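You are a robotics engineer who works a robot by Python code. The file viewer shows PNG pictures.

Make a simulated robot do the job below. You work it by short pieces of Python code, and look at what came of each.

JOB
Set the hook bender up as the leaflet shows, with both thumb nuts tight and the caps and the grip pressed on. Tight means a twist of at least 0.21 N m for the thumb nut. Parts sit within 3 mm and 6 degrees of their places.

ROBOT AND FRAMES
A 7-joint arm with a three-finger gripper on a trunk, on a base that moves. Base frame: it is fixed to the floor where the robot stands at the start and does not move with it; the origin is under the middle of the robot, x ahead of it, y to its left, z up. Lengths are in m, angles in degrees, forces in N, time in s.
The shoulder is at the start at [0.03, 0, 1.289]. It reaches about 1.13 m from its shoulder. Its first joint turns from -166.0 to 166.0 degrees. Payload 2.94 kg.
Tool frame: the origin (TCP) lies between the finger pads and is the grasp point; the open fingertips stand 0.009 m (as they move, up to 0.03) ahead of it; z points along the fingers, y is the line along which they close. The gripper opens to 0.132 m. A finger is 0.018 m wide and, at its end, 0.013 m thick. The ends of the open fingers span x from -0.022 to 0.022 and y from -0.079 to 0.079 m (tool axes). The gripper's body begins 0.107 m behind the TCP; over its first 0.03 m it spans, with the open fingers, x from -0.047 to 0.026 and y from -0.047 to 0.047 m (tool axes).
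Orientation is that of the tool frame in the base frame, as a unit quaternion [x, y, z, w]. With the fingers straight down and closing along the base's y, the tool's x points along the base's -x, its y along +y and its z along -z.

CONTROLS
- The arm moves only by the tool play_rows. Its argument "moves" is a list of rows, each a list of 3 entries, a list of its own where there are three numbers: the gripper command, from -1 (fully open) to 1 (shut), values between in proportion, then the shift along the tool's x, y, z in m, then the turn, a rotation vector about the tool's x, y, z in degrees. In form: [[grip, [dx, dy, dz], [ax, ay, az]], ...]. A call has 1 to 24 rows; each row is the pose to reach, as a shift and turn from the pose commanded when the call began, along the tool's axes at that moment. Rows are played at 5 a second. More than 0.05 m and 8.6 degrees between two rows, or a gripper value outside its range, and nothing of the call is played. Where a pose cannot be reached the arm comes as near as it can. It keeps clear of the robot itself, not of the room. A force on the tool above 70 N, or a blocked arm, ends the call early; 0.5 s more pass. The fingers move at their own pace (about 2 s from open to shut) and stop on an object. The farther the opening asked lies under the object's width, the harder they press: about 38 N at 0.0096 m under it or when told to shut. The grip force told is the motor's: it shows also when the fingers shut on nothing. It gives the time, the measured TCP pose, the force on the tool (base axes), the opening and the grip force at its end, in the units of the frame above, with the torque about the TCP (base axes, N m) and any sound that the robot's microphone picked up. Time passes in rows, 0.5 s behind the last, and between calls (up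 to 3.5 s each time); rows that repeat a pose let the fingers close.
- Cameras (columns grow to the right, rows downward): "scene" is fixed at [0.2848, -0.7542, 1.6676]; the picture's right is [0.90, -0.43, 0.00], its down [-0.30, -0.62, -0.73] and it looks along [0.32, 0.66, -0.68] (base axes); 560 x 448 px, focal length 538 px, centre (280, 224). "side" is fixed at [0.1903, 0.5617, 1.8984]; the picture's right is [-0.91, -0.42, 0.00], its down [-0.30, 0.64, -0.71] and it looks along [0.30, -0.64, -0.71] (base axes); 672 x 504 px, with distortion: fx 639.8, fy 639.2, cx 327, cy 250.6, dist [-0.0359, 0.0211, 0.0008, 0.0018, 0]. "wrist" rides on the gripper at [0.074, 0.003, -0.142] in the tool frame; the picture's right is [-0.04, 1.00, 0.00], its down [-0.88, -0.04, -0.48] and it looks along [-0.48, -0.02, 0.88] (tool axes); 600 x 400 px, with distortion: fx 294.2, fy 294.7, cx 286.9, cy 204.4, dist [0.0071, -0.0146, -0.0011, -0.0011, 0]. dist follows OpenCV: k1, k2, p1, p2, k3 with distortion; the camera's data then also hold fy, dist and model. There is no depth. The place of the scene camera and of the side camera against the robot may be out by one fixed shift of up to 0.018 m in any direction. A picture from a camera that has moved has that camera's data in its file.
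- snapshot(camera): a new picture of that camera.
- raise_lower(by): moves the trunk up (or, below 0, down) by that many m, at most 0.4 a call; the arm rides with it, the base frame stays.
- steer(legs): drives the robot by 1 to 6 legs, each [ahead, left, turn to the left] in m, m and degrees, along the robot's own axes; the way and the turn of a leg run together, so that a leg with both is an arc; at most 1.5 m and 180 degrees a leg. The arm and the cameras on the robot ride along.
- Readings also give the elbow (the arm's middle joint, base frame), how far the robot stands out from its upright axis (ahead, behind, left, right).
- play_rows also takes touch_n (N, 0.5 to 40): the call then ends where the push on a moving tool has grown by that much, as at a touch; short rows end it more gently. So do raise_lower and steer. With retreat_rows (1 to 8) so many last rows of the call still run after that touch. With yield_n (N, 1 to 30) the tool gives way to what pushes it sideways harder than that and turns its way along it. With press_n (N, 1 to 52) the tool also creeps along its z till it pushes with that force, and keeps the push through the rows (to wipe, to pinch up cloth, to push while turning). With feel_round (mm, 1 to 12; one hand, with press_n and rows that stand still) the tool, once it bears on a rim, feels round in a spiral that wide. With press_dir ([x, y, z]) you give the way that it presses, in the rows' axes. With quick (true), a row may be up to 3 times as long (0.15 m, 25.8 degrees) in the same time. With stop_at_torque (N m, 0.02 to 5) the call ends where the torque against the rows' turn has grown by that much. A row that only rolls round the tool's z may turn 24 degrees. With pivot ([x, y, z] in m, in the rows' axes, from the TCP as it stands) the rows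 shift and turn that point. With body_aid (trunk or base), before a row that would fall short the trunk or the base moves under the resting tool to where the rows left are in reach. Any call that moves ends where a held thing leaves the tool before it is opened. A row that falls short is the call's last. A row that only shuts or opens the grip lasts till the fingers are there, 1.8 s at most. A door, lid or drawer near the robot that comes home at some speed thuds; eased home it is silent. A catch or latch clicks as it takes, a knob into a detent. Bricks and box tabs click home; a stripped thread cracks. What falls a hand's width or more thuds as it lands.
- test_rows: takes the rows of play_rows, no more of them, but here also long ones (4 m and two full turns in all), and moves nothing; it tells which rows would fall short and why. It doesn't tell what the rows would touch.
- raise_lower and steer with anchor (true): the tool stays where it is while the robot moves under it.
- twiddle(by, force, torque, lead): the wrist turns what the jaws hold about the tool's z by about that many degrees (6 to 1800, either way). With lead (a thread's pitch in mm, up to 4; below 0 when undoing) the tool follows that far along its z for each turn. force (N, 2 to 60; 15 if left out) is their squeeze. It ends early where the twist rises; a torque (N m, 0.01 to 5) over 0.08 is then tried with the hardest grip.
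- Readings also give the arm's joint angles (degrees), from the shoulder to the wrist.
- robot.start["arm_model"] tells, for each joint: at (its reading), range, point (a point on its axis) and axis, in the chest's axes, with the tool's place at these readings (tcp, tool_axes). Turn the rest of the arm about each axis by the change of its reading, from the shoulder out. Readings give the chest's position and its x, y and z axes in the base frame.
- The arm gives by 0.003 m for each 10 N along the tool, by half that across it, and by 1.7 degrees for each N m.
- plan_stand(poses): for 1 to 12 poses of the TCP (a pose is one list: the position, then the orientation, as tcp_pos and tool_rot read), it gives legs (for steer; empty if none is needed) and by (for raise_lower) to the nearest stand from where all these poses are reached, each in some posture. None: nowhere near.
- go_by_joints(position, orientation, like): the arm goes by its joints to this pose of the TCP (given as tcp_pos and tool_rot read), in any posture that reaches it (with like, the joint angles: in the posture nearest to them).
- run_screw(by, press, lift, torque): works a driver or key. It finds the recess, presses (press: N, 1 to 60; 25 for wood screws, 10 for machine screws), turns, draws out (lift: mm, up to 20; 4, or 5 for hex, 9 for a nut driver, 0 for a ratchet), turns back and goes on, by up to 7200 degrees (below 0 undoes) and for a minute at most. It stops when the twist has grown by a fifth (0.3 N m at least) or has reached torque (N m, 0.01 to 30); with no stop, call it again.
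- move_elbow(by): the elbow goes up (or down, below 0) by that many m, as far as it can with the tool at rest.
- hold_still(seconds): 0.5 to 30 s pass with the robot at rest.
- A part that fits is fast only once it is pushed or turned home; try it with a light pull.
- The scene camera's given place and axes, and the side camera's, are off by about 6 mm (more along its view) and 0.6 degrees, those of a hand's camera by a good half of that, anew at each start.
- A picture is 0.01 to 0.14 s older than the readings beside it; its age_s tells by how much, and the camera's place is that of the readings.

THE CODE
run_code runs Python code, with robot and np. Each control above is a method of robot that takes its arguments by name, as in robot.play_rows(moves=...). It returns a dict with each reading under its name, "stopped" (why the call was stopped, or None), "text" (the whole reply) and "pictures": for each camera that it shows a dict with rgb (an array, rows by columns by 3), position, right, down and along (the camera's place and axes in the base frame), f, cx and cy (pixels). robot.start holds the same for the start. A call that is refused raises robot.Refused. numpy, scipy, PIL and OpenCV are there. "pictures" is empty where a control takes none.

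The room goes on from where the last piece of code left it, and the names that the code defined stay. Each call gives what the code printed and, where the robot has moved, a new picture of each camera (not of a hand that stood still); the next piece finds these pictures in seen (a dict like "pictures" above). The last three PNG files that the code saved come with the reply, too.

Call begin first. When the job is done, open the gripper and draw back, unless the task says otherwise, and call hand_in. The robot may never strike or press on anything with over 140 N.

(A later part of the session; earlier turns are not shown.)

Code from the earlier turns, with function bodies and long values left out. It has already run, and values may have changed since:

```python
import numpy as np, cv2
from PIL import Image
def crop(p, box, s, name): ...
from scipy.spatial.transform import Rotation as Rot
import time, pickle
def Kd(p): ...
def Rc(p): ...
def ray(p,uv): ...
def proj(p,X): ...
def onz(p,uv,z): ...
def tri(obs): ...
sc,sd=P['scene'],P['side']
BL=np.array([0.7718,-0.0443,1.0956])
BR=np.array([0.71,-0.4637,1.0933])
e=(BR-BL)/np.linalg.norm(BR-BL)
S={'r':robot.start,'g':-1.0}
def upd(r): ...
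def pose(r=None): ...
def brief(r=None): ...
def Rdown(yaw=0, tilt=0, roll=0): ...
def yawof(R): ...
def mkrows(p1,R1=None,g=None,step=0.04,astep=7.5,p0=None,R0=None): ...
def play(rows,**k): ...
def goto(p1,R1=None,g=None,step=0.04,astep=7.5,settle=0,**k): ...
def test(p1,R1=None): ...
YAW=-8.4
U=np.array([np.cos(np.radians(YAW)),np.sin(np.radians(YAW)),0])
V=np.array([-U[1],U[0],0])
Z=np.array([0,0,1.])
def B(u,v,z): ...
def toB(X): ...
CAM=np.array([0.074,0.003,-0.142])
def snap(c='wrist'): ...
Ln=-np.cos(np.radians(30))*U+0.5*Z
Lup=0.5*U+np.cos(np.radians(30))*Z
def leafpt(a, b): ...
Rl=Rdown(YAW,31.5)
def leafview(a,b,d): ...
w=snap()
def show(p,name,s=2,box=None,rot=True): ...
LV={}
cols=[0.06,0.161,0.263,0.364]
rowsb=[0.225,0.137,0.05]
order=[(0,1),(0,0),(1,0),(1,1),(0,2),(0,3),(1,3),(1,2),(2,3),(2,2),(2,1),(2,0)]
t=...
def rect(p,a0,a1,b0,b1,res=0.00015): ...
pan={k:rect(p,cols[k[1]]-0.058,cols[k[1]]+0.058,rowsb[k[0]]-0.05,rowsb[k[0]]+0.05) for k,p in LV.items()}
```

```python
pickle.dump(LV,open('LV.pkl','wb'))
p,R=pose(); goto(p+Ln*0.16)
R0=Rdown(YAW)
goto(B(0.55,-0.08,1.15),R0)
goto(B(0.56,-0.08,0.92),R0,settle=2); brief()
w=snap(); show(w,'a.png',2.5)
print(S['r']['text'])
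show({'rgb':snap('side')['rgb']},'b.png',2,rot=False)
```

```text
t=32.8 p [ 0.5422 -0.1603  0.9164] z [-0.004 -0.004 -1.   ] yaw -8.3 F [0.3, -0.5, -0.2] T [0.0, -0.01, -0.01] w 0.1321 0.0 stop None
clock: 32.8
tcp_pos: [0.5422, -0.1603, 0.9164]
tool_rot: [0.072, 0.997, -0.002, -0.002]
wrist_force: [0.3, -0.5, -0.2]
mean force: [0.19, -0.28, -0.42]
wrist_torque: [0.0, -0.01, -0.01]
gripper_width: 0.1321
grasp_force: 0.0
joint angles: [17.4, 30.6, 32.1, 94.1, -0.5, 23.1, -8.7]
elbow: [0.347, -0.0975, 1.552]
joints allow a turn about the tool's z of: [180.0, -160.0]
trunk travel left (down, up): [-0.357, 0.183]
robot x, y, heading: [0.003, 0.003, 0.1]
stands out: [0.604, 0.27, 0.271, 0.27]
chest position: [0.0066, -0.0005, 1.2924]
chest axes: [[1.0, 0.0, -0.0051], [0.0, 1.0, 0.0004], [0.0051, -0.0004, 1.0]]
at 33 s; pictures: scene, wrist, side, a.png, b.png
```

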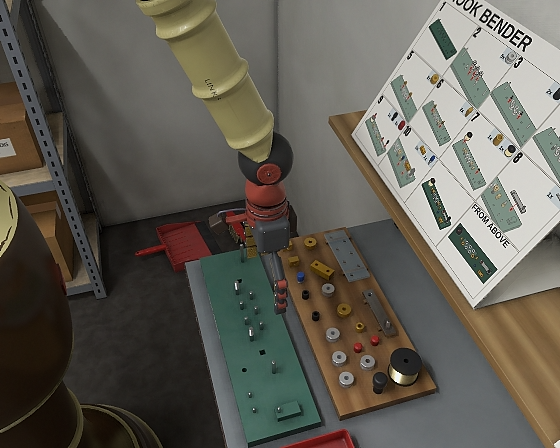

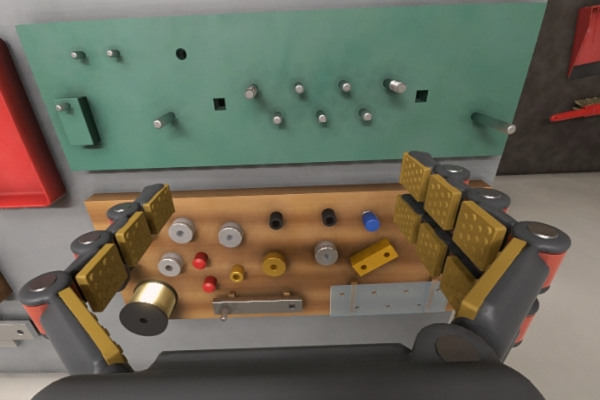

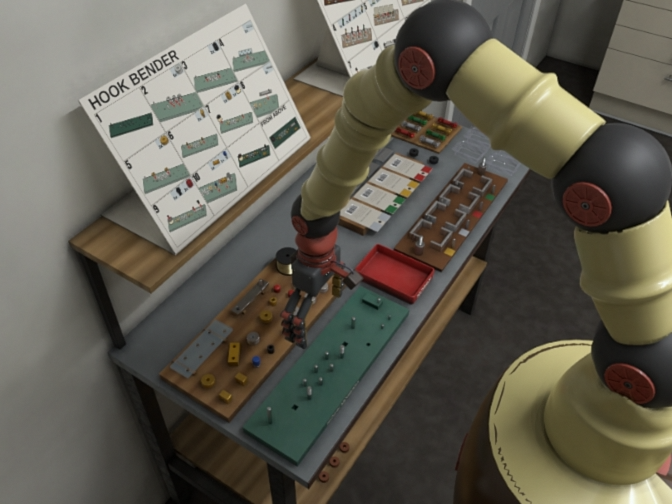

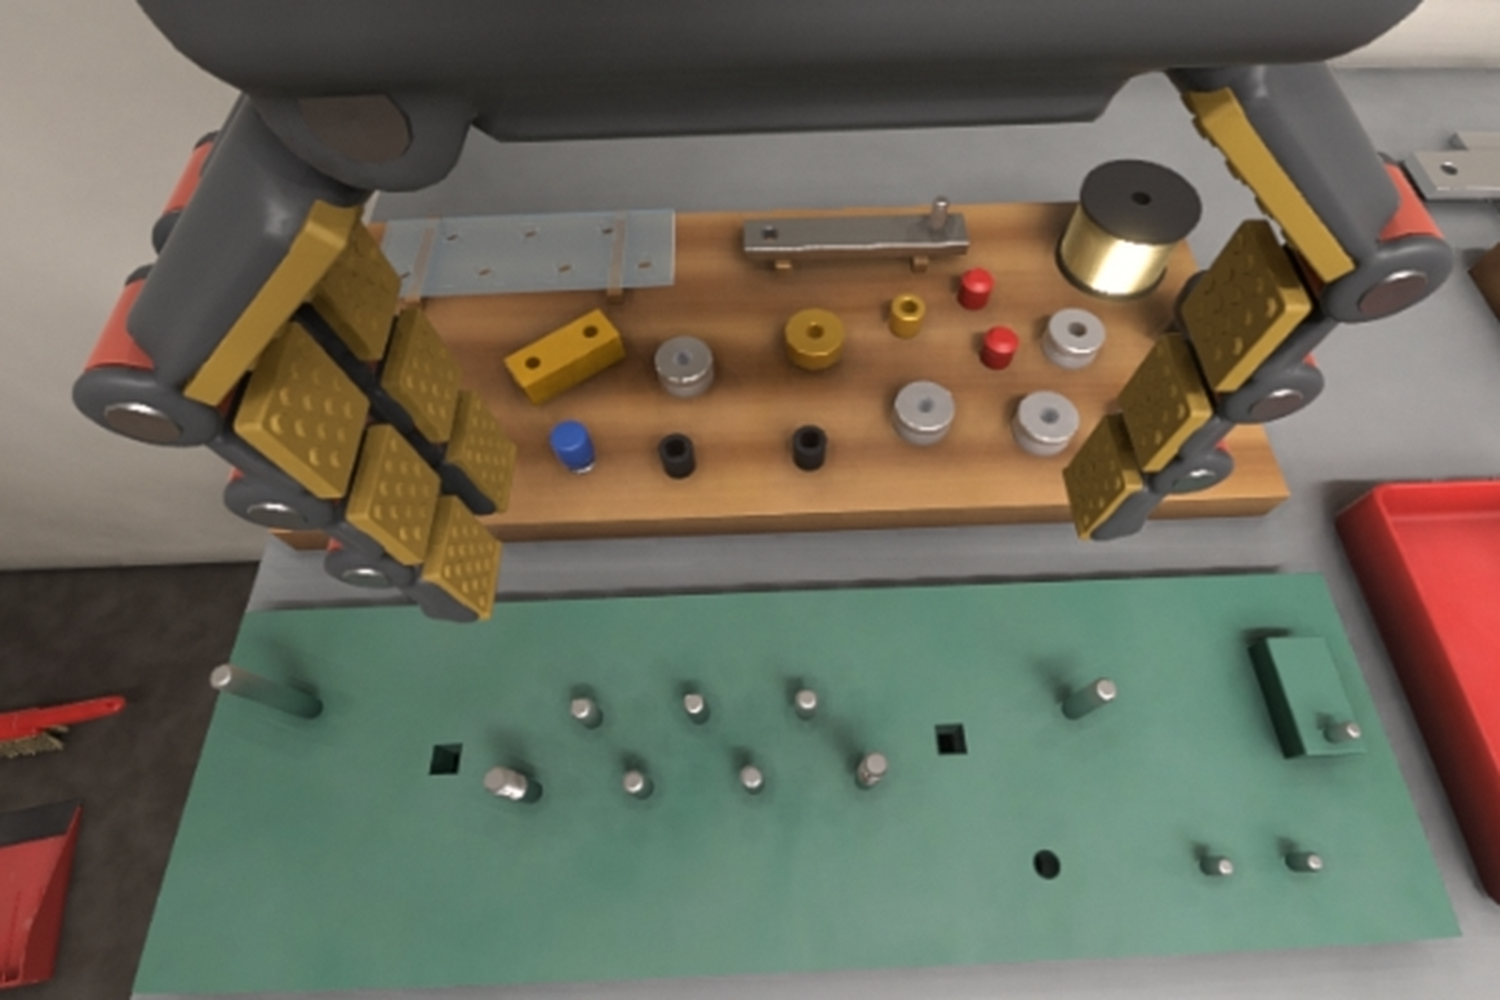

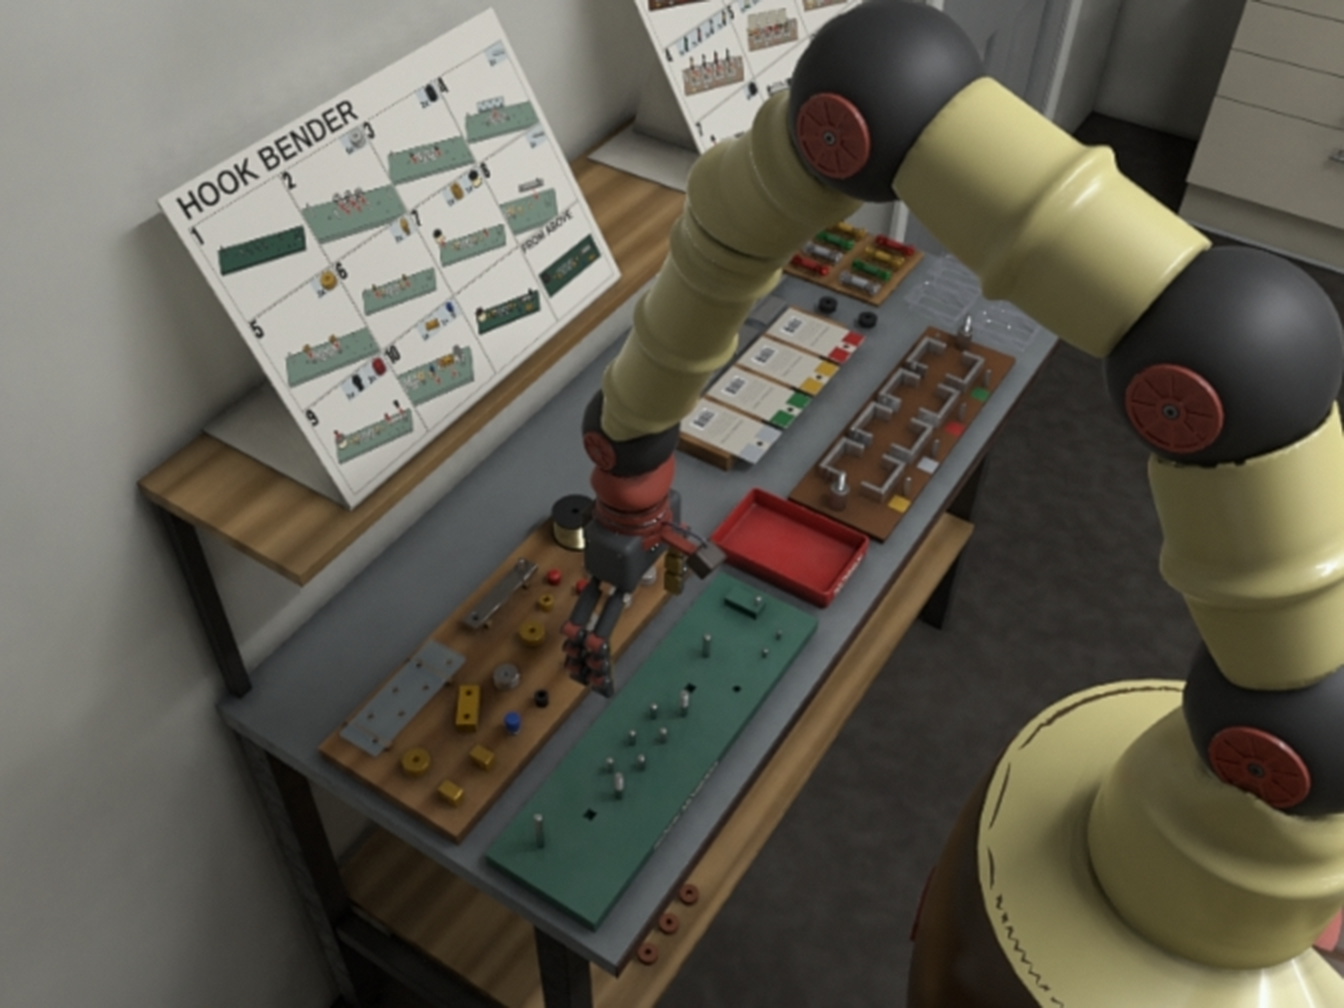

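```python
VIEWS=[]
def view(tag=''):
    p=snap(); r=S['r']; p=dict(p); p['tcp']=np.array(r['tcp_pos']); p['q']=np.array(r['tool_rot']); p['tag']=tag; p['w']=r['gripper_width']; p['j']=r['joint angles']
    VIEWS.append(p); return p
view('s0')
for (u,v,z,yw,tl) in [(0.53,-0.08,0.86,0,0),(0.53,0.03,0.86,0,0),(0.53,-0.20,0.86,0,0),(0.53,-0.08,0.86,45,0),(0.53,-0.04,0.86,90,0),(0.53,-0.18,0.86,90,0),(0.53,-0.08,0.86,-45,0),(0.53,-0.1,0.86,-90,0),(0.53,0.02,0.86,-90,0),(0.53,-0.08,0.87,-140,0),(0.53,-0.08,0.86,0,0),(0.53,-0.08,0.86,0,-20),(0.53,-0.08,0.86,0,20)]:
    t=B(u,v,z);R=Rdown(YAW+yw,tl)
    goto(t,R,settle=3); p=view('cal'); print(len(VIEWS)-1,((p['tcp']-t)*1000).round(1),np.degrees((Rot.from_quat(p['q'])*R.inv()).as_rotvec()).round(2),p['j'],S['r']['trunk travel left (down, up)'])
print(VIEWS[-1]['position'],VIEWS[-1]['right'], repr(VIEWS[-1]['position'][0]))
ims=[v['rgb'] for v in VIEWS[1:13]]
Image.fromarray(np.vstack([np.hstack(ims[i*3:i*3+3]) for i in range(4)])).save('a.png')
```

```text
1 [1.3 0.3 1.7] [ 0.21 -0.25 -0.09] [18.2, 33.9, 35.8, 94.3, 1.0, 15.6, -10.7] [-0.357, 0.183]
2 [ 2.2 -2.7 -2.4] [-0.23  0.02 -0.09] [5.8, 34.7, 36.3, 94.3, -0.6, 14.5, 3.2] [-0.357, 0.183]
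3 [-2.   3.3  1.7] [0.02 0.23 0.14] [30.5, 37.3, 34.3, 89.5, -0.1, 18.8, -22.1] [-0.365, 0.175]
4 [ 0.7 -0.6 -2. ] [ 0.29 -0.15 -0.02] [18.3, 34.6, 36.7, 93.1, 1.3, 15.2, -56.1] [-0.365, 0.175]
5 [ 0.8 -1.   0.8] [ 0.02  0.32 -0.2 ] [13.6, 34.1, 36.9, 93.8, -0.1, 15.2, -94.9] [-0.365, 0.175]
6 [ 0.1 -0.4  1.2] [-0.25 -0.06 -0.2 ] [28.7, 36.4, 35.5, 89.9, -0.2, 17.9, -109.9] [-0.365, 0.175]
7 [-0.1  2.2 -1. ] [ 0.31 -0.15  0.32] [18.2, 33.8, 38.2, 92.3, 1.5, 15.4, 33.5] [-0.365, 0.175]
8 [-0.2 -2.  -0.7] [-0.31  0.19  0.12] [20.3, 34.0, 38.0, 91.6, -1.4, 16.3, 79.4] [-0.365, 0.175]
9 [0.8 0.7 2.3] [-0.2  -0.47 -0.04] [6.6, 33.6, 39.0, 92.7, -0.2, 14.1, 91.9] [-0.365, 0.175]
10 [-0.1 -1.4 -1. ] [ 0.38  0.35 -0.02] [18.4, 33.5, 38.3, 92.0, 1.2, 16.4, 128.8] [-0.372, 0.168]
11 [-1.6  0.6 -1.3] [-0.11  0.01 -0.09] [18.0, 34.2, 38.9, 91.7, 0.1, 14.9, -9.5] [-0.372, 0.168]
12 [-0.   1.3  2.8] [ 0.03 -0.27  0.12] [16.6, 45.3, 30.8, 80.0, -3.9, 43.2, -4.9] [-0.372, 0.168]
13 [ 0.6 -0.8 -1. ] [0.   0.49 0.01] [20.2, -2.2, 93.4, 65.5, 45.5, 5.5, -56.6] [-0.372, 0.168]
[ 0.3978 -0.1366  0.9691] [0.1853 0.9826 0.0116] np.float64(0.3978)
at 65 s; pictures: scene, wrist, side, a.png
```

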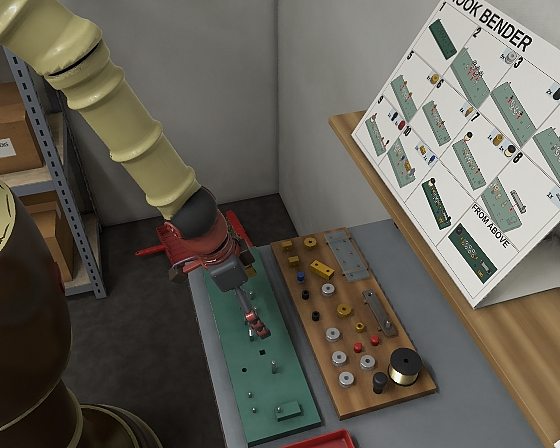

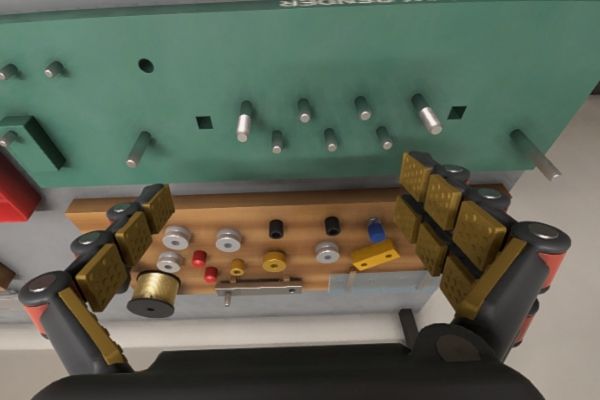

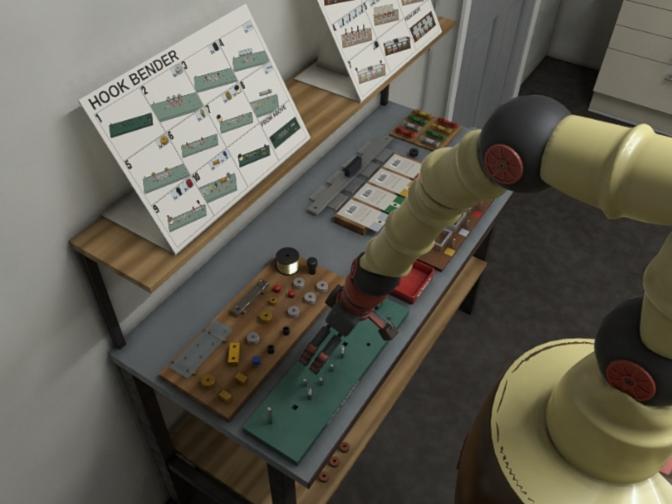

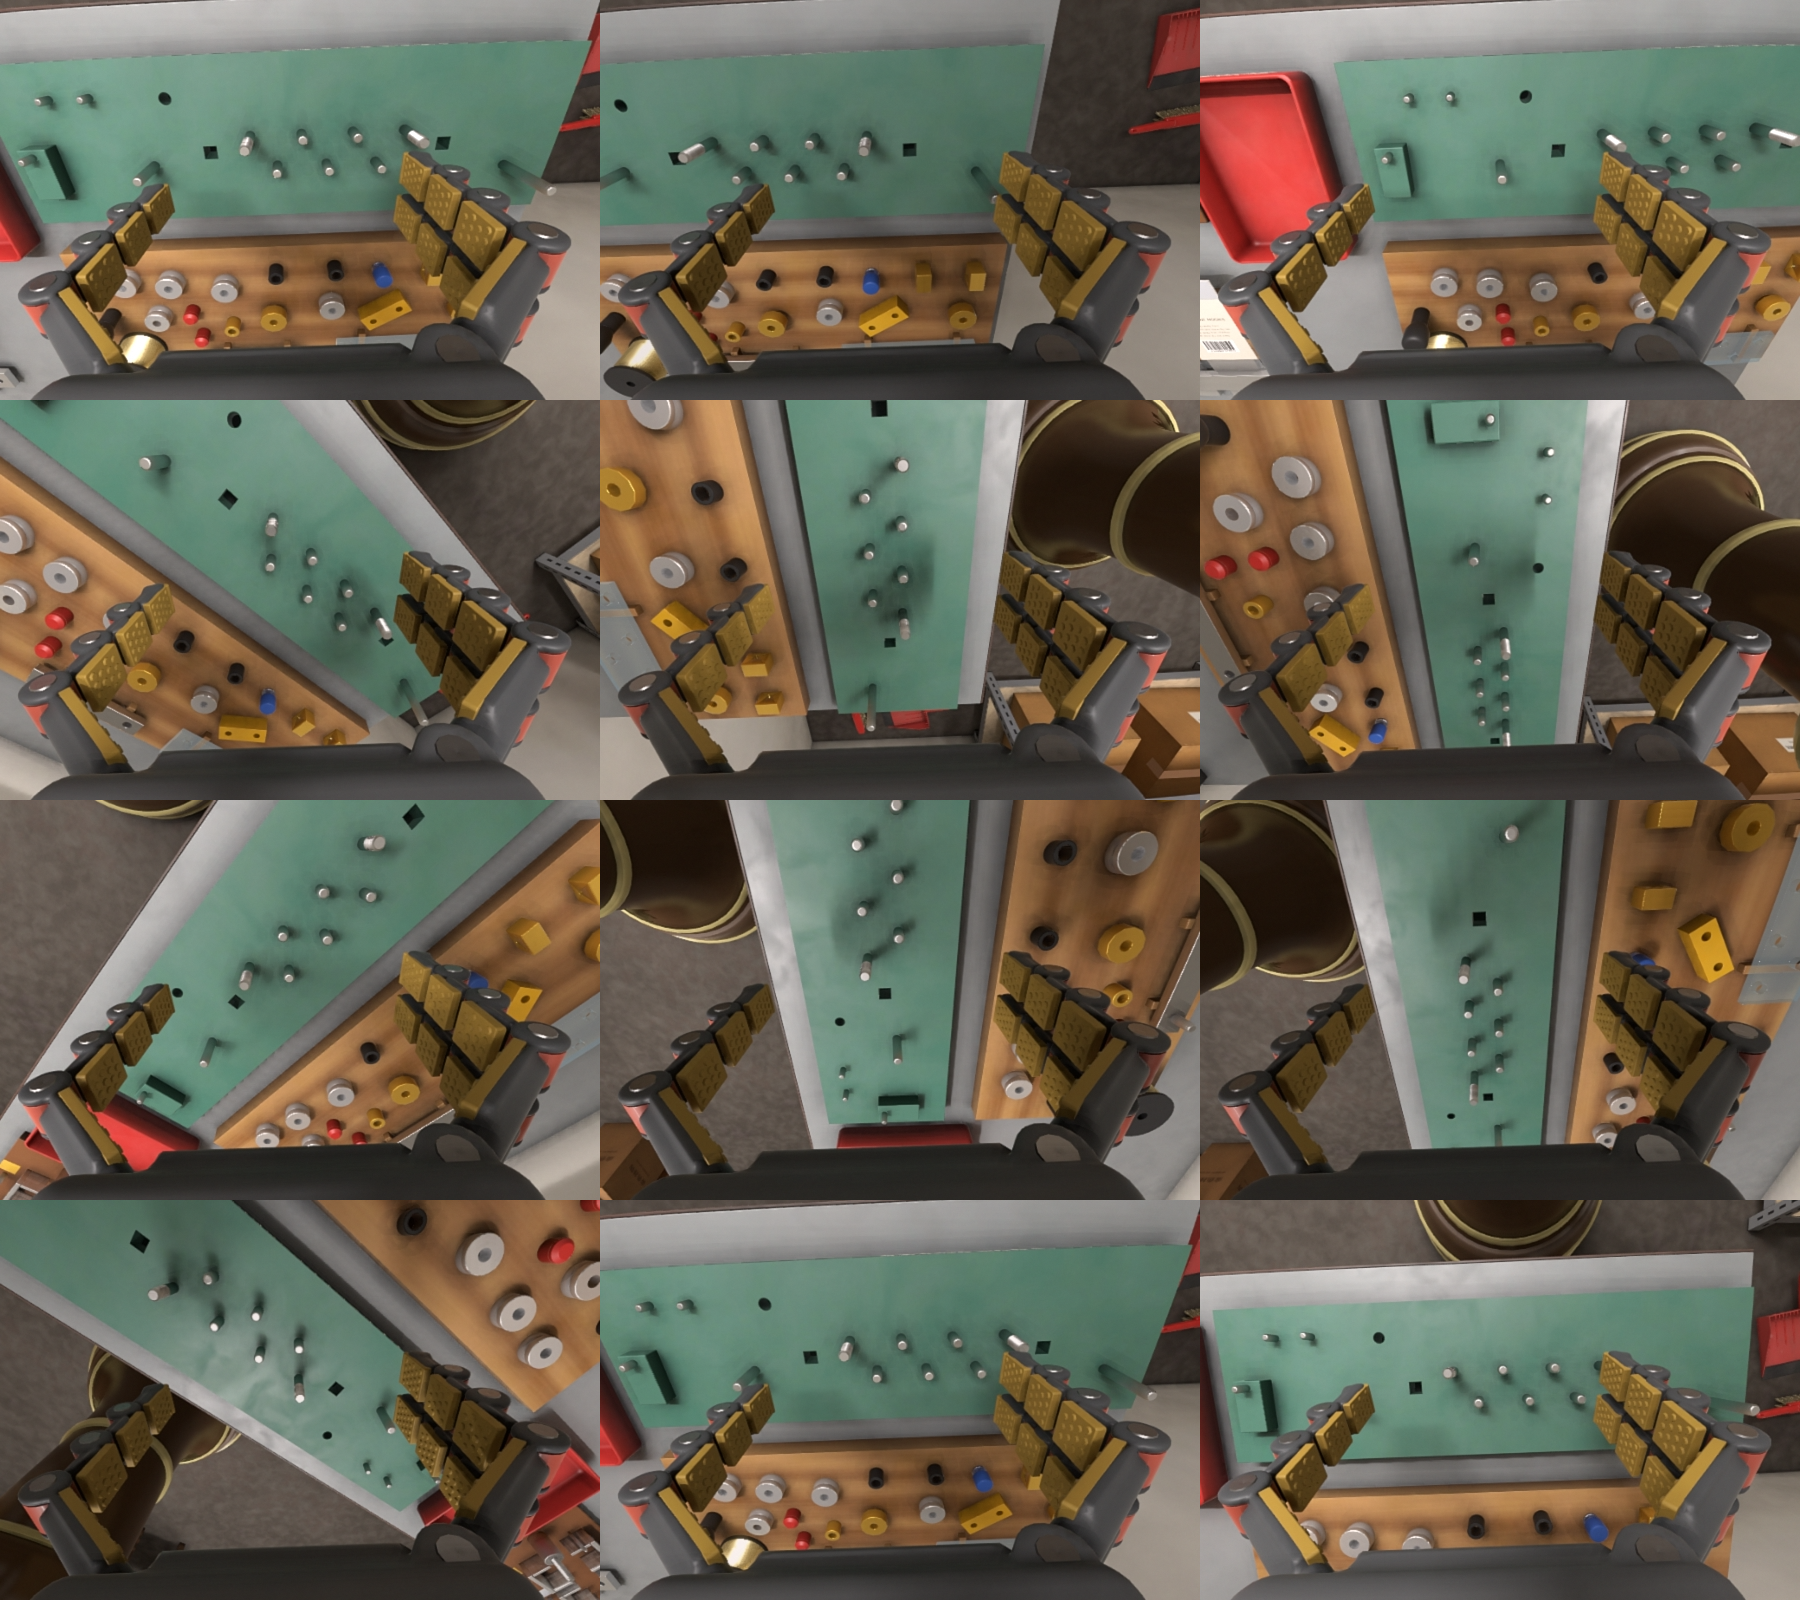

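```python
v0=VIEWS[0]; v5=VIEWS[5]; v8=VIEWS[8]; v1=VIEWS[1]
def r0(x,y): return (599.5-x/2.5+0.0,399.5-y/2.5)
f0={'spool':r0(222,677),'sqL':r0(445,759),'stL':r0(497,781),'b1':r0(580,709),'f1':r0(633,782),'b2':r0(693,705),'f2':r0(751,778),'b3':r0(805,700),'stR':r0(875,765),'sqR':r0(951,739),'piv':r0(1106,688),'rnd':r0(1046,864),'y1':r0(1224,866),'y2':r0(1313,862),'stop':r0(1352,731)}
f13={'spool':(556,176),'sqL':(458,112),'stL':(436,129),'b1':(387,146),'f1':(365,114),'b2':(332,148),'f2':(305,117),'b3':(277,150),'stR':(243,138),'sqR':(204,122),'piv':(132,165),'rnd':(146,66),'y1':(49,73),'y2':(2,76),'stop':(3,143)}
F={}
for k in f0:
    X,e=tri([(v0,f0[k]),(VIEWS[13],f13[k])]); F[k]=X; print(k,toB(X),np.round(e,4))
def tile(p,uv,h=14,s=5,mark=None):
    M=np.array([[s,0,-(uv[0]-h)*s],[0,s,-(uv[1]-h)*s]],float)
    t=cv2.warpAffine(p['rgb'],M,(2*h*s,2*h*s),flags=cv2.INTER_CUBIC)
    if mark is not None:
        for m in np.atleast_2d(mark): cv2.circle(t,tuple(np.round((m-uv+h)*s*16).astype(int).tolist()),24,(255,0,0),-1,cv2.LINE_AA,4)
    return t
names=list(F)
rows=[]
for p in VIEWS[:14]:
    rows.append(np.hstack([tile(p,proj(p,F[k])[0],h=13,s=4) for k in names]))
Image.fromarray(np.vstack(rows)).save('a.png')
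```

```text
spool [0.5498 0.094  0.8309] [0.0003 0.0003]
sqL [0.5304 0.0414 0.7826] [0.0007 0.0007]
stL [0.5175 0.0085 0.8204] [0.0007 0.0007]
b1 [ 0.5416 -0.0108  0.8034] [0.0003 0.0003]
f1 [ 0.5181 -0.0293  0.7999] [0.0005 0.0005]
b2 [ 0.5414 -0.0491  0.8035] [0.0004 0.0004]
f2 [ 0.5177 -0.0681  0.8011] [0.0005 0.0005]
b3 [ 0.5417 -0.0874  0.8029] [0.0003 0.0003]
stR [ 0.5176 -0.1064  0.8213] [0.0007 0.0007]
sqR [ 0.5304 -0.1401  0.7817] [0.0006 0.0006]
piv [ 0.539  -0.1849  0.8165] [0.0007 0.0007]
rnd [ 0.4892 -0.1659  0.7821] [0.0005 0.0005]
y1 [ 0.4861 -0.22    0.7926] [0.0004 0.0004]
y2 [ 0.4859 -0.2491  0.7932] [0.0004 0.0004]
stop [ 0.5235 -0.2676  0.8076] [0.0002 0.0002]
at 65 s; pictures: a.png
```

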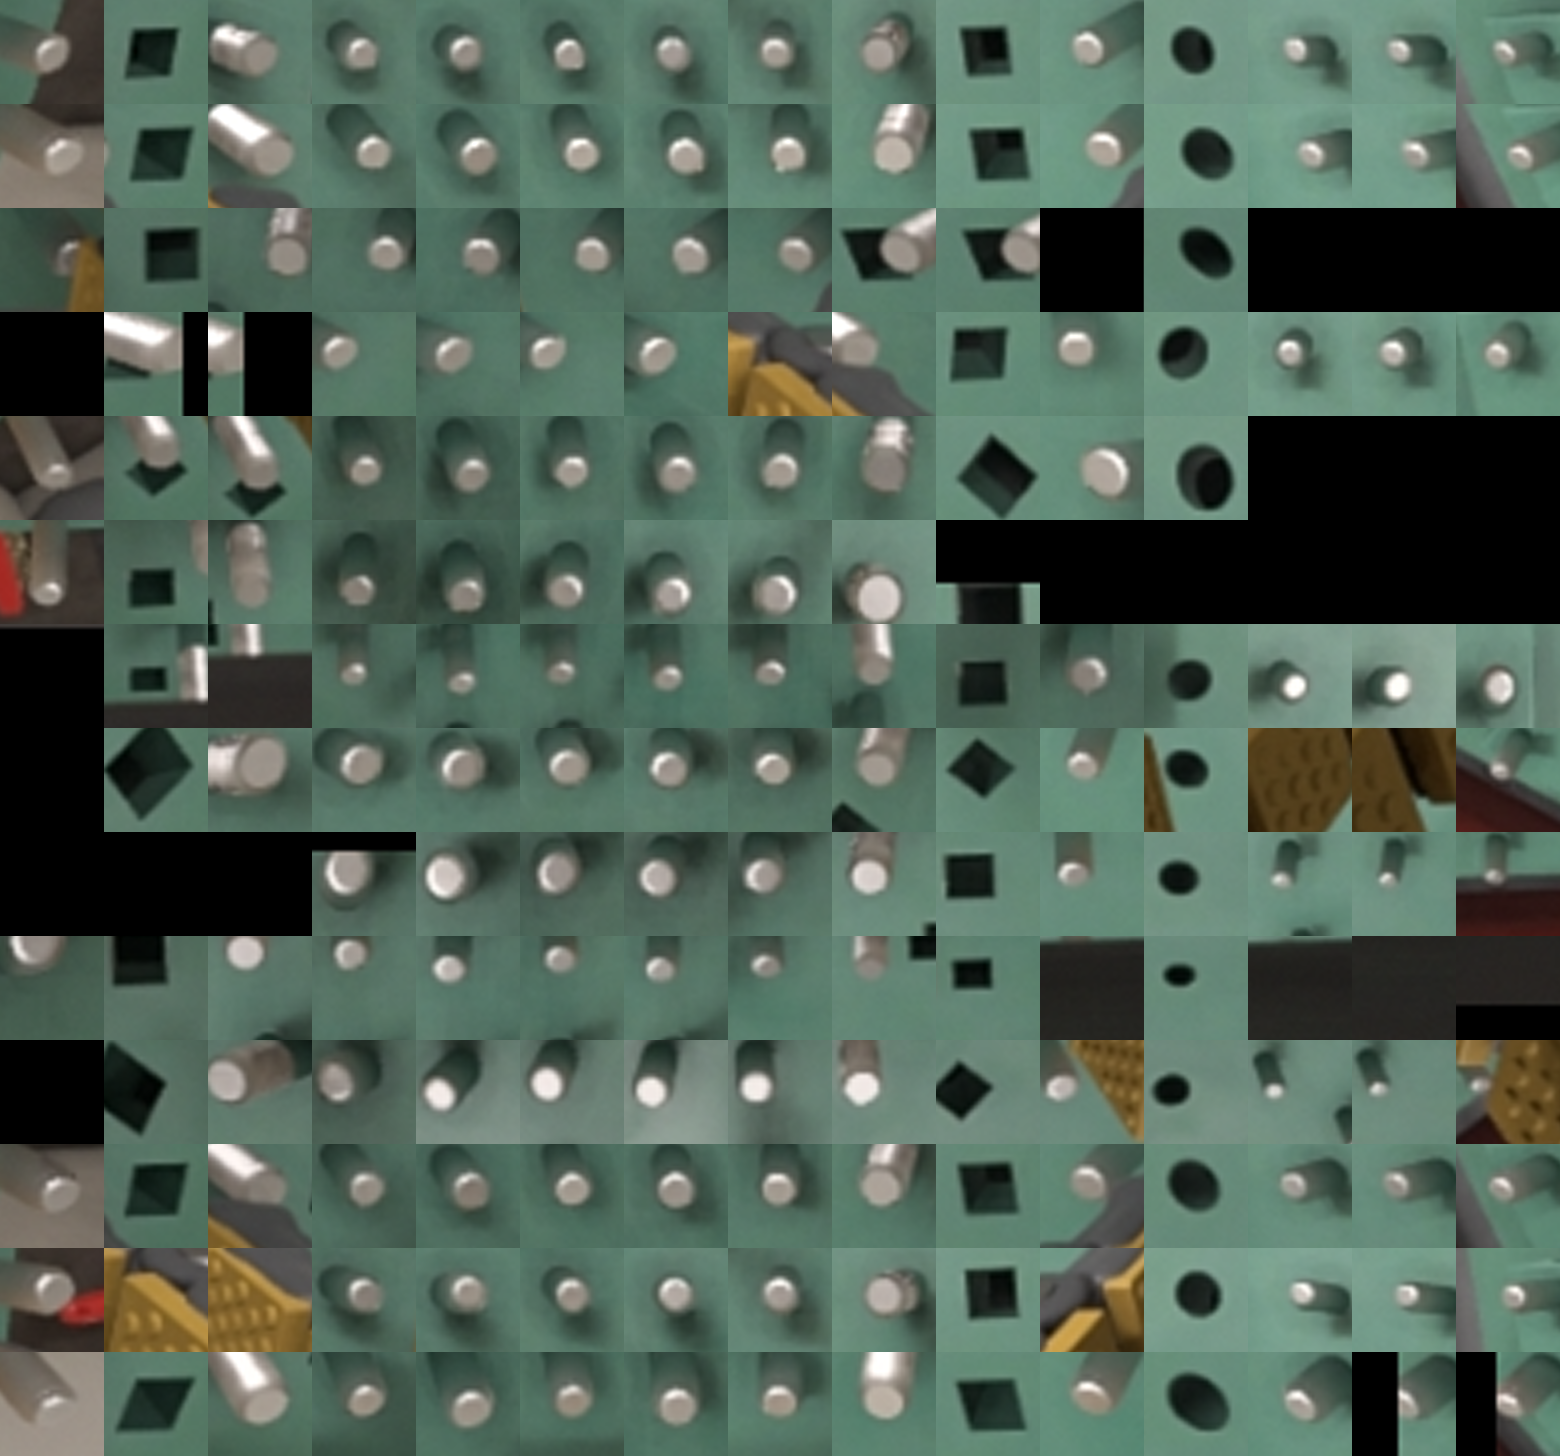

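```python
from scipy import ndimage as ndi
from scipy.optimize import least_squares
def blob(p,uv,kind,h=13,s=4,maxd=6):
    if not(h<uv[0]<600-h and 8<uv[1]<400-h): return None
    t=tile(p,uv,h,s).astype(float)
    if kind=='dark':
        g=t[...,1]; bg=np.percentile(g,75); lo=np.percentile(g,3); m=g<(bg*0.55+lo*0.45)
    else:
        g=t[...,0]; c=np.zeros_like(g,bool); yy,xx=np.indices(g.shape); c=np.hypot(xx-h*s,yy-h*s)<maxd*s
        hi=np.percentile(g[c],88); bg=np.median(g); m=(g>(hi*0.6+bg*0.4))&(t[...,0]>t[...,1]-4)
        m=ndi.binary_opening(ndi.binary_fill_holes(m),iterations=4)
    l,n=ndi.label(m)
    if n==0: return None
    cs=np.array(ndi.center_of_mass(m,l,range(1,n+1)))[:,::-1]
    i=np.argmin(np.linalg.norm(cs-h*s,axis=1))
    mm=l==i+1
    if np.linalg.norm(cs[i]-h*s)>maxd*s or mm[0].any() or mm[-1].any() or mm[:,0].any() or mm[:,-1].any(): return None
    return np.array(uv)+(cs[i]/s-h), mm.sum()/s/s
OBS=[]
bad={(2,'sqR'),(3,'sqL'),(4,'sqL'),(3,'b3'),(10,'piv'),(10,'stop'),(11,'piv'),(12,'piv'),(12,'sqL'),(7,'y1'),(7,'y2'),(9,'piv'),(9,'y1'),(9,'y2'),(9,'stop'),(13,'y2'),(13,'stop'),(8,'b1')}
for i,p in enumerate(VIEWS[:14]):
    for k in ['sqL','sqR','rnd','b1','f1','b2','f2','b3','piv','y1','y2','stop']:
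        if (i,k) in bad: continue
        o=blob(p,proj(p,F[k])[0],'dark' if k in('sqL','sqR','rnd') else 'top')
        if o: OBS.append((i,k,o[0]))
print(len(OBS))
# nominal camera in tool frame
def toolpose_from_cam(p): 
    return Rot.from_quat(p['q']),p['tcp']
RTC=Rot.from_matrix(np.array([Rot.from_quat(p['q']).inv().as_matrix()@Rc(p) for p in VIEWS])).mean()
TTC=np.mean([Rot.from_quat(p['q']).inv().apply(p['position']-p['tcp']) for p in VIEWS],0)
print(RTC.as_matrix(),TTC,np.std([Rot.from_quat(p['q']).inv().apply(p['position']-p['tcp']) for p in VIEWS],0))
def Rtool(p): return Rot.from_matrix(Rc(p))*RTC.inv()
HE=np.zeros(6)
def cal(p,he=None,dv=None):
    he=HE if he is None else he
    Rt=Rtool(p); t=p['tcp']
    if dv is not None: Rt=Rot.from_rotvec(dv[3:])*Rt; t=t+dv[:3]
    M=(Rt*RTC*Rot.from_rotvec(he[3:])).as_matrix()
    q=dict(p); q['position']=t+Rt.apply(TTC+he[:3]); q['right'],q['down'],q['along']=M.T
    return q
keys=sorted({k for _,k,_ in OBS})
def solve(sp,sa):
    nv=14
    def res(x):
        he=x[:6]; X=x[6:6+3*len(keys)].reshape(-1,3); dv=x[6+3*len(keys):].reshape(-1,6)
        out=[]
        for i in range(nv):
            c=cal(VIEWS[i],he,dv[i]); ob=[(keys.index(k),uv) for j,k,uv in OBS if j==i]
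            out.append(((proj(c,X[[a for a,_ in ob]])-np.array([b for _,b in ob]))/0.25).ravel())
        out.append((dv[:,:3]/sp).ravel()); out.append((dv[:,3:]/np.radians(sa)).ravel()); out.append(he[:3]/0.004); out.append(he[3:]/np.radians(0.4))
        return np.concatenate(out)
    x0=np.concatenate([np.zeros(6),np.array([F[k] for k in keys]).ravel(),np.zeros(6*nv)])
    s=least_squares(res,x0,loss='soft_l1',x_scale=1e-3)
    r=res(s.x)[:2*len(OBS)]*0.25
    print('rms px',np.sqrt((r**2).mean()),'med',np.median(abs(r)),'he',s.x[:3]*1000,np.degrees(s.x[3:6]))
    return s.x
for sp,sa in [(1e-5,0.002),(0.0007,0.15)]:
    x=solve(sp,sa)
dv=x[6+3*len(keys):].reshape(-1,6); print(np.c_[dv[:,:3]*1000,np.degrees(dv[:,3:])].round(2))
for k,X in zip(keys,x[6:6+3*len(keys)].reshape(-1,3)): print(k,toB(X))
```

```text
114
[[-0.0436 -0.8787 -0.4754]
 [ 0.999  -0.0381 -0.0212]
 [ 0.0005 -0.4759  0.8795]] [ 0.0735  0.0033 -0.1433] [0.0006 0.0007 0.0008]
Traceback (most recent call last):
  File "code9", line 60, in <module>
    x=solve(sp,sa)
  File "code9", line 55, in solve
    s=least_squares(res,x0,loss='soft_l1',x_scale=1e-3)
  File "code9", line 51, in res
    out.append(((proj(c,X[[a for a,_ in ob]])-np.array([b for _,b in ob]))/0.25).ravel())
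                 ~~~~^^^^^^^^^^^^^^^^^^^^^^^^
  File "code2", line 16, in proj
    return cv2.projectPoints(Xc,np.zeros(3),np.zeros(3),K,d)[0][:,0,:]
           ~~~~~~~~~~~~~~~~~~~~~~~~~~~~~~~~~~~~~~~~~~~~~~~~~~~~^^^^^^^
TypeError: 'NoneType' object is not subscriptable
at 65 s; pictures: none, as the robot has not moved
```

```python
print([sum(1 for j,_,_ in OBS if j==i) for i in range(14)])
print(np.array([np.r_[Rot.from_quat(p['q']).inv().apply(p['position']-p['tcp'])*1000, np.degrees((Rtool(p)*Rot.from_quat(p['q']).inv()).as_rotvec())] for p in VIEWS]).round(2))
MODE='cam'
def cal(p,he=None,dv=None):
    he=HE if he is None else he
    if MODE=='cam':
        Rt=Rtool(p); t=p['position']-Rt.apply(TTC)
    else:
        Rt=Rot.from_quat(p['q']); t=p['tcp']
    if dv is not None: Rt=Rot.from_rotvec(dv[3:])*Rt; t=t+dv[:3]
    M=(Rt*RTC*Rot.from_rotvec(he[3:])).as_matrix()
    q=dict(p); q['position']=t+Rt.apply(TTC+he[:3]); q['right'],q['down'],q['along']=M.T; q['T']=t; q['R']=Rt
    return q
OBS=[o for o in OBS if o[0]!=9]
def solve(sp,sa):
    nv=14
    def res(x):
        he=x[:6]; X=x[6:6+3*len(keys)].reshape(-1,3); dv=x[6+3*len(keys):].reshape(-1,6)
        out=[]
        for i in range(nv):
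            c=cal(VIEWS[i],he,dv[i]); ob=[(keys.index(k),uv) for j,k,uv in OBS if j==i]
            if ob: out.append(((proj(c,X[[a for a,_ in ob]])-np.array([b for _,b in ob]))/0.25).ravel())
        out.append((dv[:,:3]/sp).ravel()); out.append((dv[:,3:]/np.radians(sa)).ravel()); out.append(he[:3]/0.004); out.append(he[3:]/np.radians(0.4))
        return np.concatenate(out)
    x0=np.concatenate([np.zeros(6),np.array([F[k] for k in keys]).ravel(),np.zeros(6*nv)])
    s=least_squares(res,x0,loss='soft_l1',x_scale=1e-3,max_nfev=40)
    r=res(s.x)[:2*len(OBS)]*0.25
    print(MODE,'rms px',np.sqrt((r**2).mean()),'med',np.median(abs(r)),'he',s.x[:3]*1000,np.degrees(s.x[3:6]))
    return s.x
for MODE in ['cam','tcp']:
    for sp,sa in [(1e-5,0.002),(0.0007,0.15)]:
        x=solve(sp,sa)
    dv=x[6+3*len(keys):].reshape(-1,6); print(np.c_[dv[:,:3]*1000,np.degrees(dv[:,3:])].round(2))
for k,X in zip(keys,x[6:6+3*len(keys)].reshape(-1,3)): print(k,toB(X))
```

```text
[12, 12, 7, 8, 8, 6, 12, 9, 7, 2, 0, 11, 10, 10]
[[  73.37    2.76 -142.74    0.02    0.03   -0.03]
 [  72.79    4.73 -142.55   -0.08    0.      0.18]
 [  74.35    2.68 -144.03    0.07   -0.02    0.13]
 [  73.45    2.92 -142.31    0.01    0.03   -0.06]
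 [  73.49    2.89 -144.47    0.05    0.      0.05]
 [  73.      3.64 -143.55    0.03    0.08   -0.08]
 [  73.06    2.75 -143.7     0.01    0.01   -0.05]
 [  72.18    2.93 -143.09    0.07    0.06   -0.03]
 [  73.97    4.03 -143.85   -0.06    0.14   -0.03]
 [  74.28    4.53 -143.03    0.07    0.08    0.08]
 [  73.48    2.74 -143.25    0.08   -0.07    0.03]
 [  74.2     3.8  -145.12    0.08    0.02   -0.16]
 [  73.02    2.44 -142.08    0.04    0.04   -0.12]
 [  73.69    3.6  -142.93   -0.11   -0.23    0.07]]
cam rms px 0.7153697105128104 med 0.2814583326578344 he [ 2.4984 -0.2161 -5.7202] [0.0175 0.627  0.2342]
cam rms px 0.112065027241915 med 0.058794220311312984 he [ 2.0078  0.6987 -5.0309] [0.0882 0.3808 0.1654]
[[ 0.04  0.52  0.59  0.02 -0.02 -0.06]
 [-0.92 -1.41  0.17  0.    0.03 -0.04]
 [ 0.19 -0.12  0.08 -0.02  0.01 -0.01]
 [ 0.6   0.01  0.38  0.04 -0.06 -0.04]
 [ 0.13 -0.09 -0.17 -0.02 -0.02 -0.01]
 [ 0.21 -0.24 -0.6  -0.02  0.    0.19]
 [-0.62  0.23 -0.42  0.04  0.03  0.08]
 [-0.12 -0.    0.09 -0.04 -0.01  0.08]
 [-0.05  0.06  0.34  0.06 -0.   -0.17]
 [ 0.    0.    0.   -0.    0.    0.  ]
 [-0.   -0.    0.   -0.    0.   -0.  ]
 [ 0.64  0.07 -0.85  0.02 -0.03  0.11]
 [ 0.    0.2   0.54 -0.06  0.05 -0.13]
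 [-0.32  0.09 -0.37  0.    0.02  0.02]]
tcp rms px 0.4975638870080336 med 0.2508127572563126 he [ 1.9046  0.5616 -4.4736] [0.0633 0.3666 0.372 ]
tcp rms px 0.11204068477502455 med 0.06330489853793608 he [ 2.0115  0.8758 -4.0478] [0.0383 0.3005 0.2534]
[[-0.16  0.15  0.13  0.01 -0.01 -0.08]
 [-0.07 -0.   -0.46 -0.05  0.03  0.13]
 [-0.3  -0.23  0.3  -0.04  0.03  0.05]
 [ 0.12 -0.36 -0.37  0.03 -0.04 -0.1 ]
 [ 0.23 -0.29  1.04 -0.03 -0.02  0.03]
 [-0.07  0.13 -0.38  0.    0.02  0.15]
 [-0.15  0.23  0.02  0.04  0.02  0.04]
 [ 0.19 -0.85 -0.27  0.   -0.03  0.04]
 [ 0.41  0.46  0.99  0.03 -0.   -0.19]
 [-0.   -0.   -0.    0.   -0.    0.  ]
 [-0.    0.   -0.    0.    0.   -0.  ]
 [-0.1   0.81  0.89  0.07  0.01 -0.07]
 [-0.03 -0.48 -0.67 -0.01  0.03 -0.26]
 [-0.02  0.37 -0.39 -0.07 -0.01  0.07]]
b1 [ 0.5418 -0.0058  0.7997]
b2 [ 0.5415 -0.0457  0.7996]
b3 [ 0.5412 -0.0856  0.7996]
f1 [ 0.5167 -0.0256  0.7997]
f2 [ 0.5165 -0.0655  0.7996]
piv [ 0.5371 -0.1852  0.8137]
rnd [ 0.4865 -0.165   0.7803]
sqL [0.5296 0.0469 0.7807]
sqR [ 0.5286 -0.1383  0.7805]
stop [ 0.5216 -0.269   0.8057]
y1 [ 0.4831 -0.2198  0.7917]
y2 [ 0.4829 -0.2499  0.7916]
at 65 s; pictures: none, as the robot has not moved
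```

```python
def cal(p,he=None,dv=None):
    he=HE if he is None else he
    Rt=Rtool(p); t=p['position']-Rt.apply(TTC)
    if 'tcp' in p:
        Rt=Rot.from_matrix([Rt.as_matrix(),Rot.from_quat(p['q']).as_matrix()]).mean(); t=(t+p['tcp'])/2
    if dv is not None: Rt=Rot.from_rotvec(dv[3:])*Rt; t=t+dv[:3]
    M=(Rt*RTC*Rot.from_rotvec(he[3:])).as_matrix()
    q=dict(p); q['position']=t+Rt.apply(TTC+he[:3]); q['right'],q['down'],q['along']=M.T; q['T']=t; q['R']=Rt
    return q
HE=x[:6].copy()
for k,X in zip(keys,x[6:6+3*len(keys)].reshape(-1,3)): F[k]=X
OBS=[]
for i,p in enumerate(VIEWS[:14]):
    for k in keys:
        if (i,k) in bad: continue
        o=blob(p,proj(cal(p),F[k])[0],'dark' if k in('sqL','sqR','rnd') else 'top',maxd=4)
        if o: OBS.append((i,k,o[0]))
print(len(OBS)); MODE='avg'
x=solve(0.0004,0.07)
dv=x[6+3*len(keys):].reshape(-1,6); print(np.c_[dv[:,:3]*1000,np.degrees(dv[:,3:])].round(2))
HE=x[:6].copy()
for k,X in zip(keys,x[6:6+3*len(keys)].reshape(-1,3)): F[k]=X; print(k,toB(X))
ims=[LV[k]['rgb'] for k in [(2,0),(1,0),(0,0),(2,2)]]
Image.fromarray(np.vstack([np.hstack(ims[:2]),np.hstack(ims[2:])])).resize((1800,1200),Image.LANCZOS).save('a.png')
```

```text
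132
avg rms px 0.37881728636407197 med 0.1087743857133745 he [ 1.4108  0.2542 -4.9304] [0.2251 0.4779 0.1815]
[[ 0.02  0.33  0.2   0.01 -0.01 -0.09]
 [-0.56 -0.67 -0.21 -0.02  0.02  0.02]
 [-0.26 -0.1   0.24 -0.01  0.01 -0.01]
 [ 0.37 -0.28 -0.16  0.02 -0.02 -0.16]
 [ 0.11 -0.15  0.09  0.01 -0.02 -0.02]
 [ 0.13  0.24 -0.59 -0.01  0.    0.14]
 [-0.31  0.01  0.2   0.01  0.    0.09]
 [ 0.01 -0.3  -0.13 -0.01 -0.    0.01]
 [ 0.19  0.3   0.5   0.02  0.01 -0.05]
 [ 0.19 -0.5   0.01  0.02 -0.01  0.03]
 [-0.11  0.2   0.05 -0.01  0.01 -0.02]
 [ 0.17  0.51 -0.15  0.01 -0.01  0.03]
 [-0.06 -0.06  0.32  0.    0.   -0.16]
 [-0.08  0.26 -0.66 -0.02  0.01  0.1 ]]
b1 [ 0.5413 -0.0059  0.8003]
b2 [ 0.5411 -0.0457  0.8003]
b3 [ 0.5408 -0.0856  0.8002]
f1 [ 0.5162 -0.0258  0.8001]
f2 [ 0.5162 -0.0656  0.8002]
piv [ 0.5369 -0.1854  0.8131]
rnd [ 0.4866 -0.165   0.7807]
sqL [0.5293 0.0472 0.7808]
sqR [ 0.5286 -0.1383  0.7809]
stop [ 0.5219 -0.2693  0.8055]
y1 [ 0.4832 -0.22    0.7918]
y2 [ 0.4829 -0.2501  0.7914]
at 65 s; pictures: a.png
```

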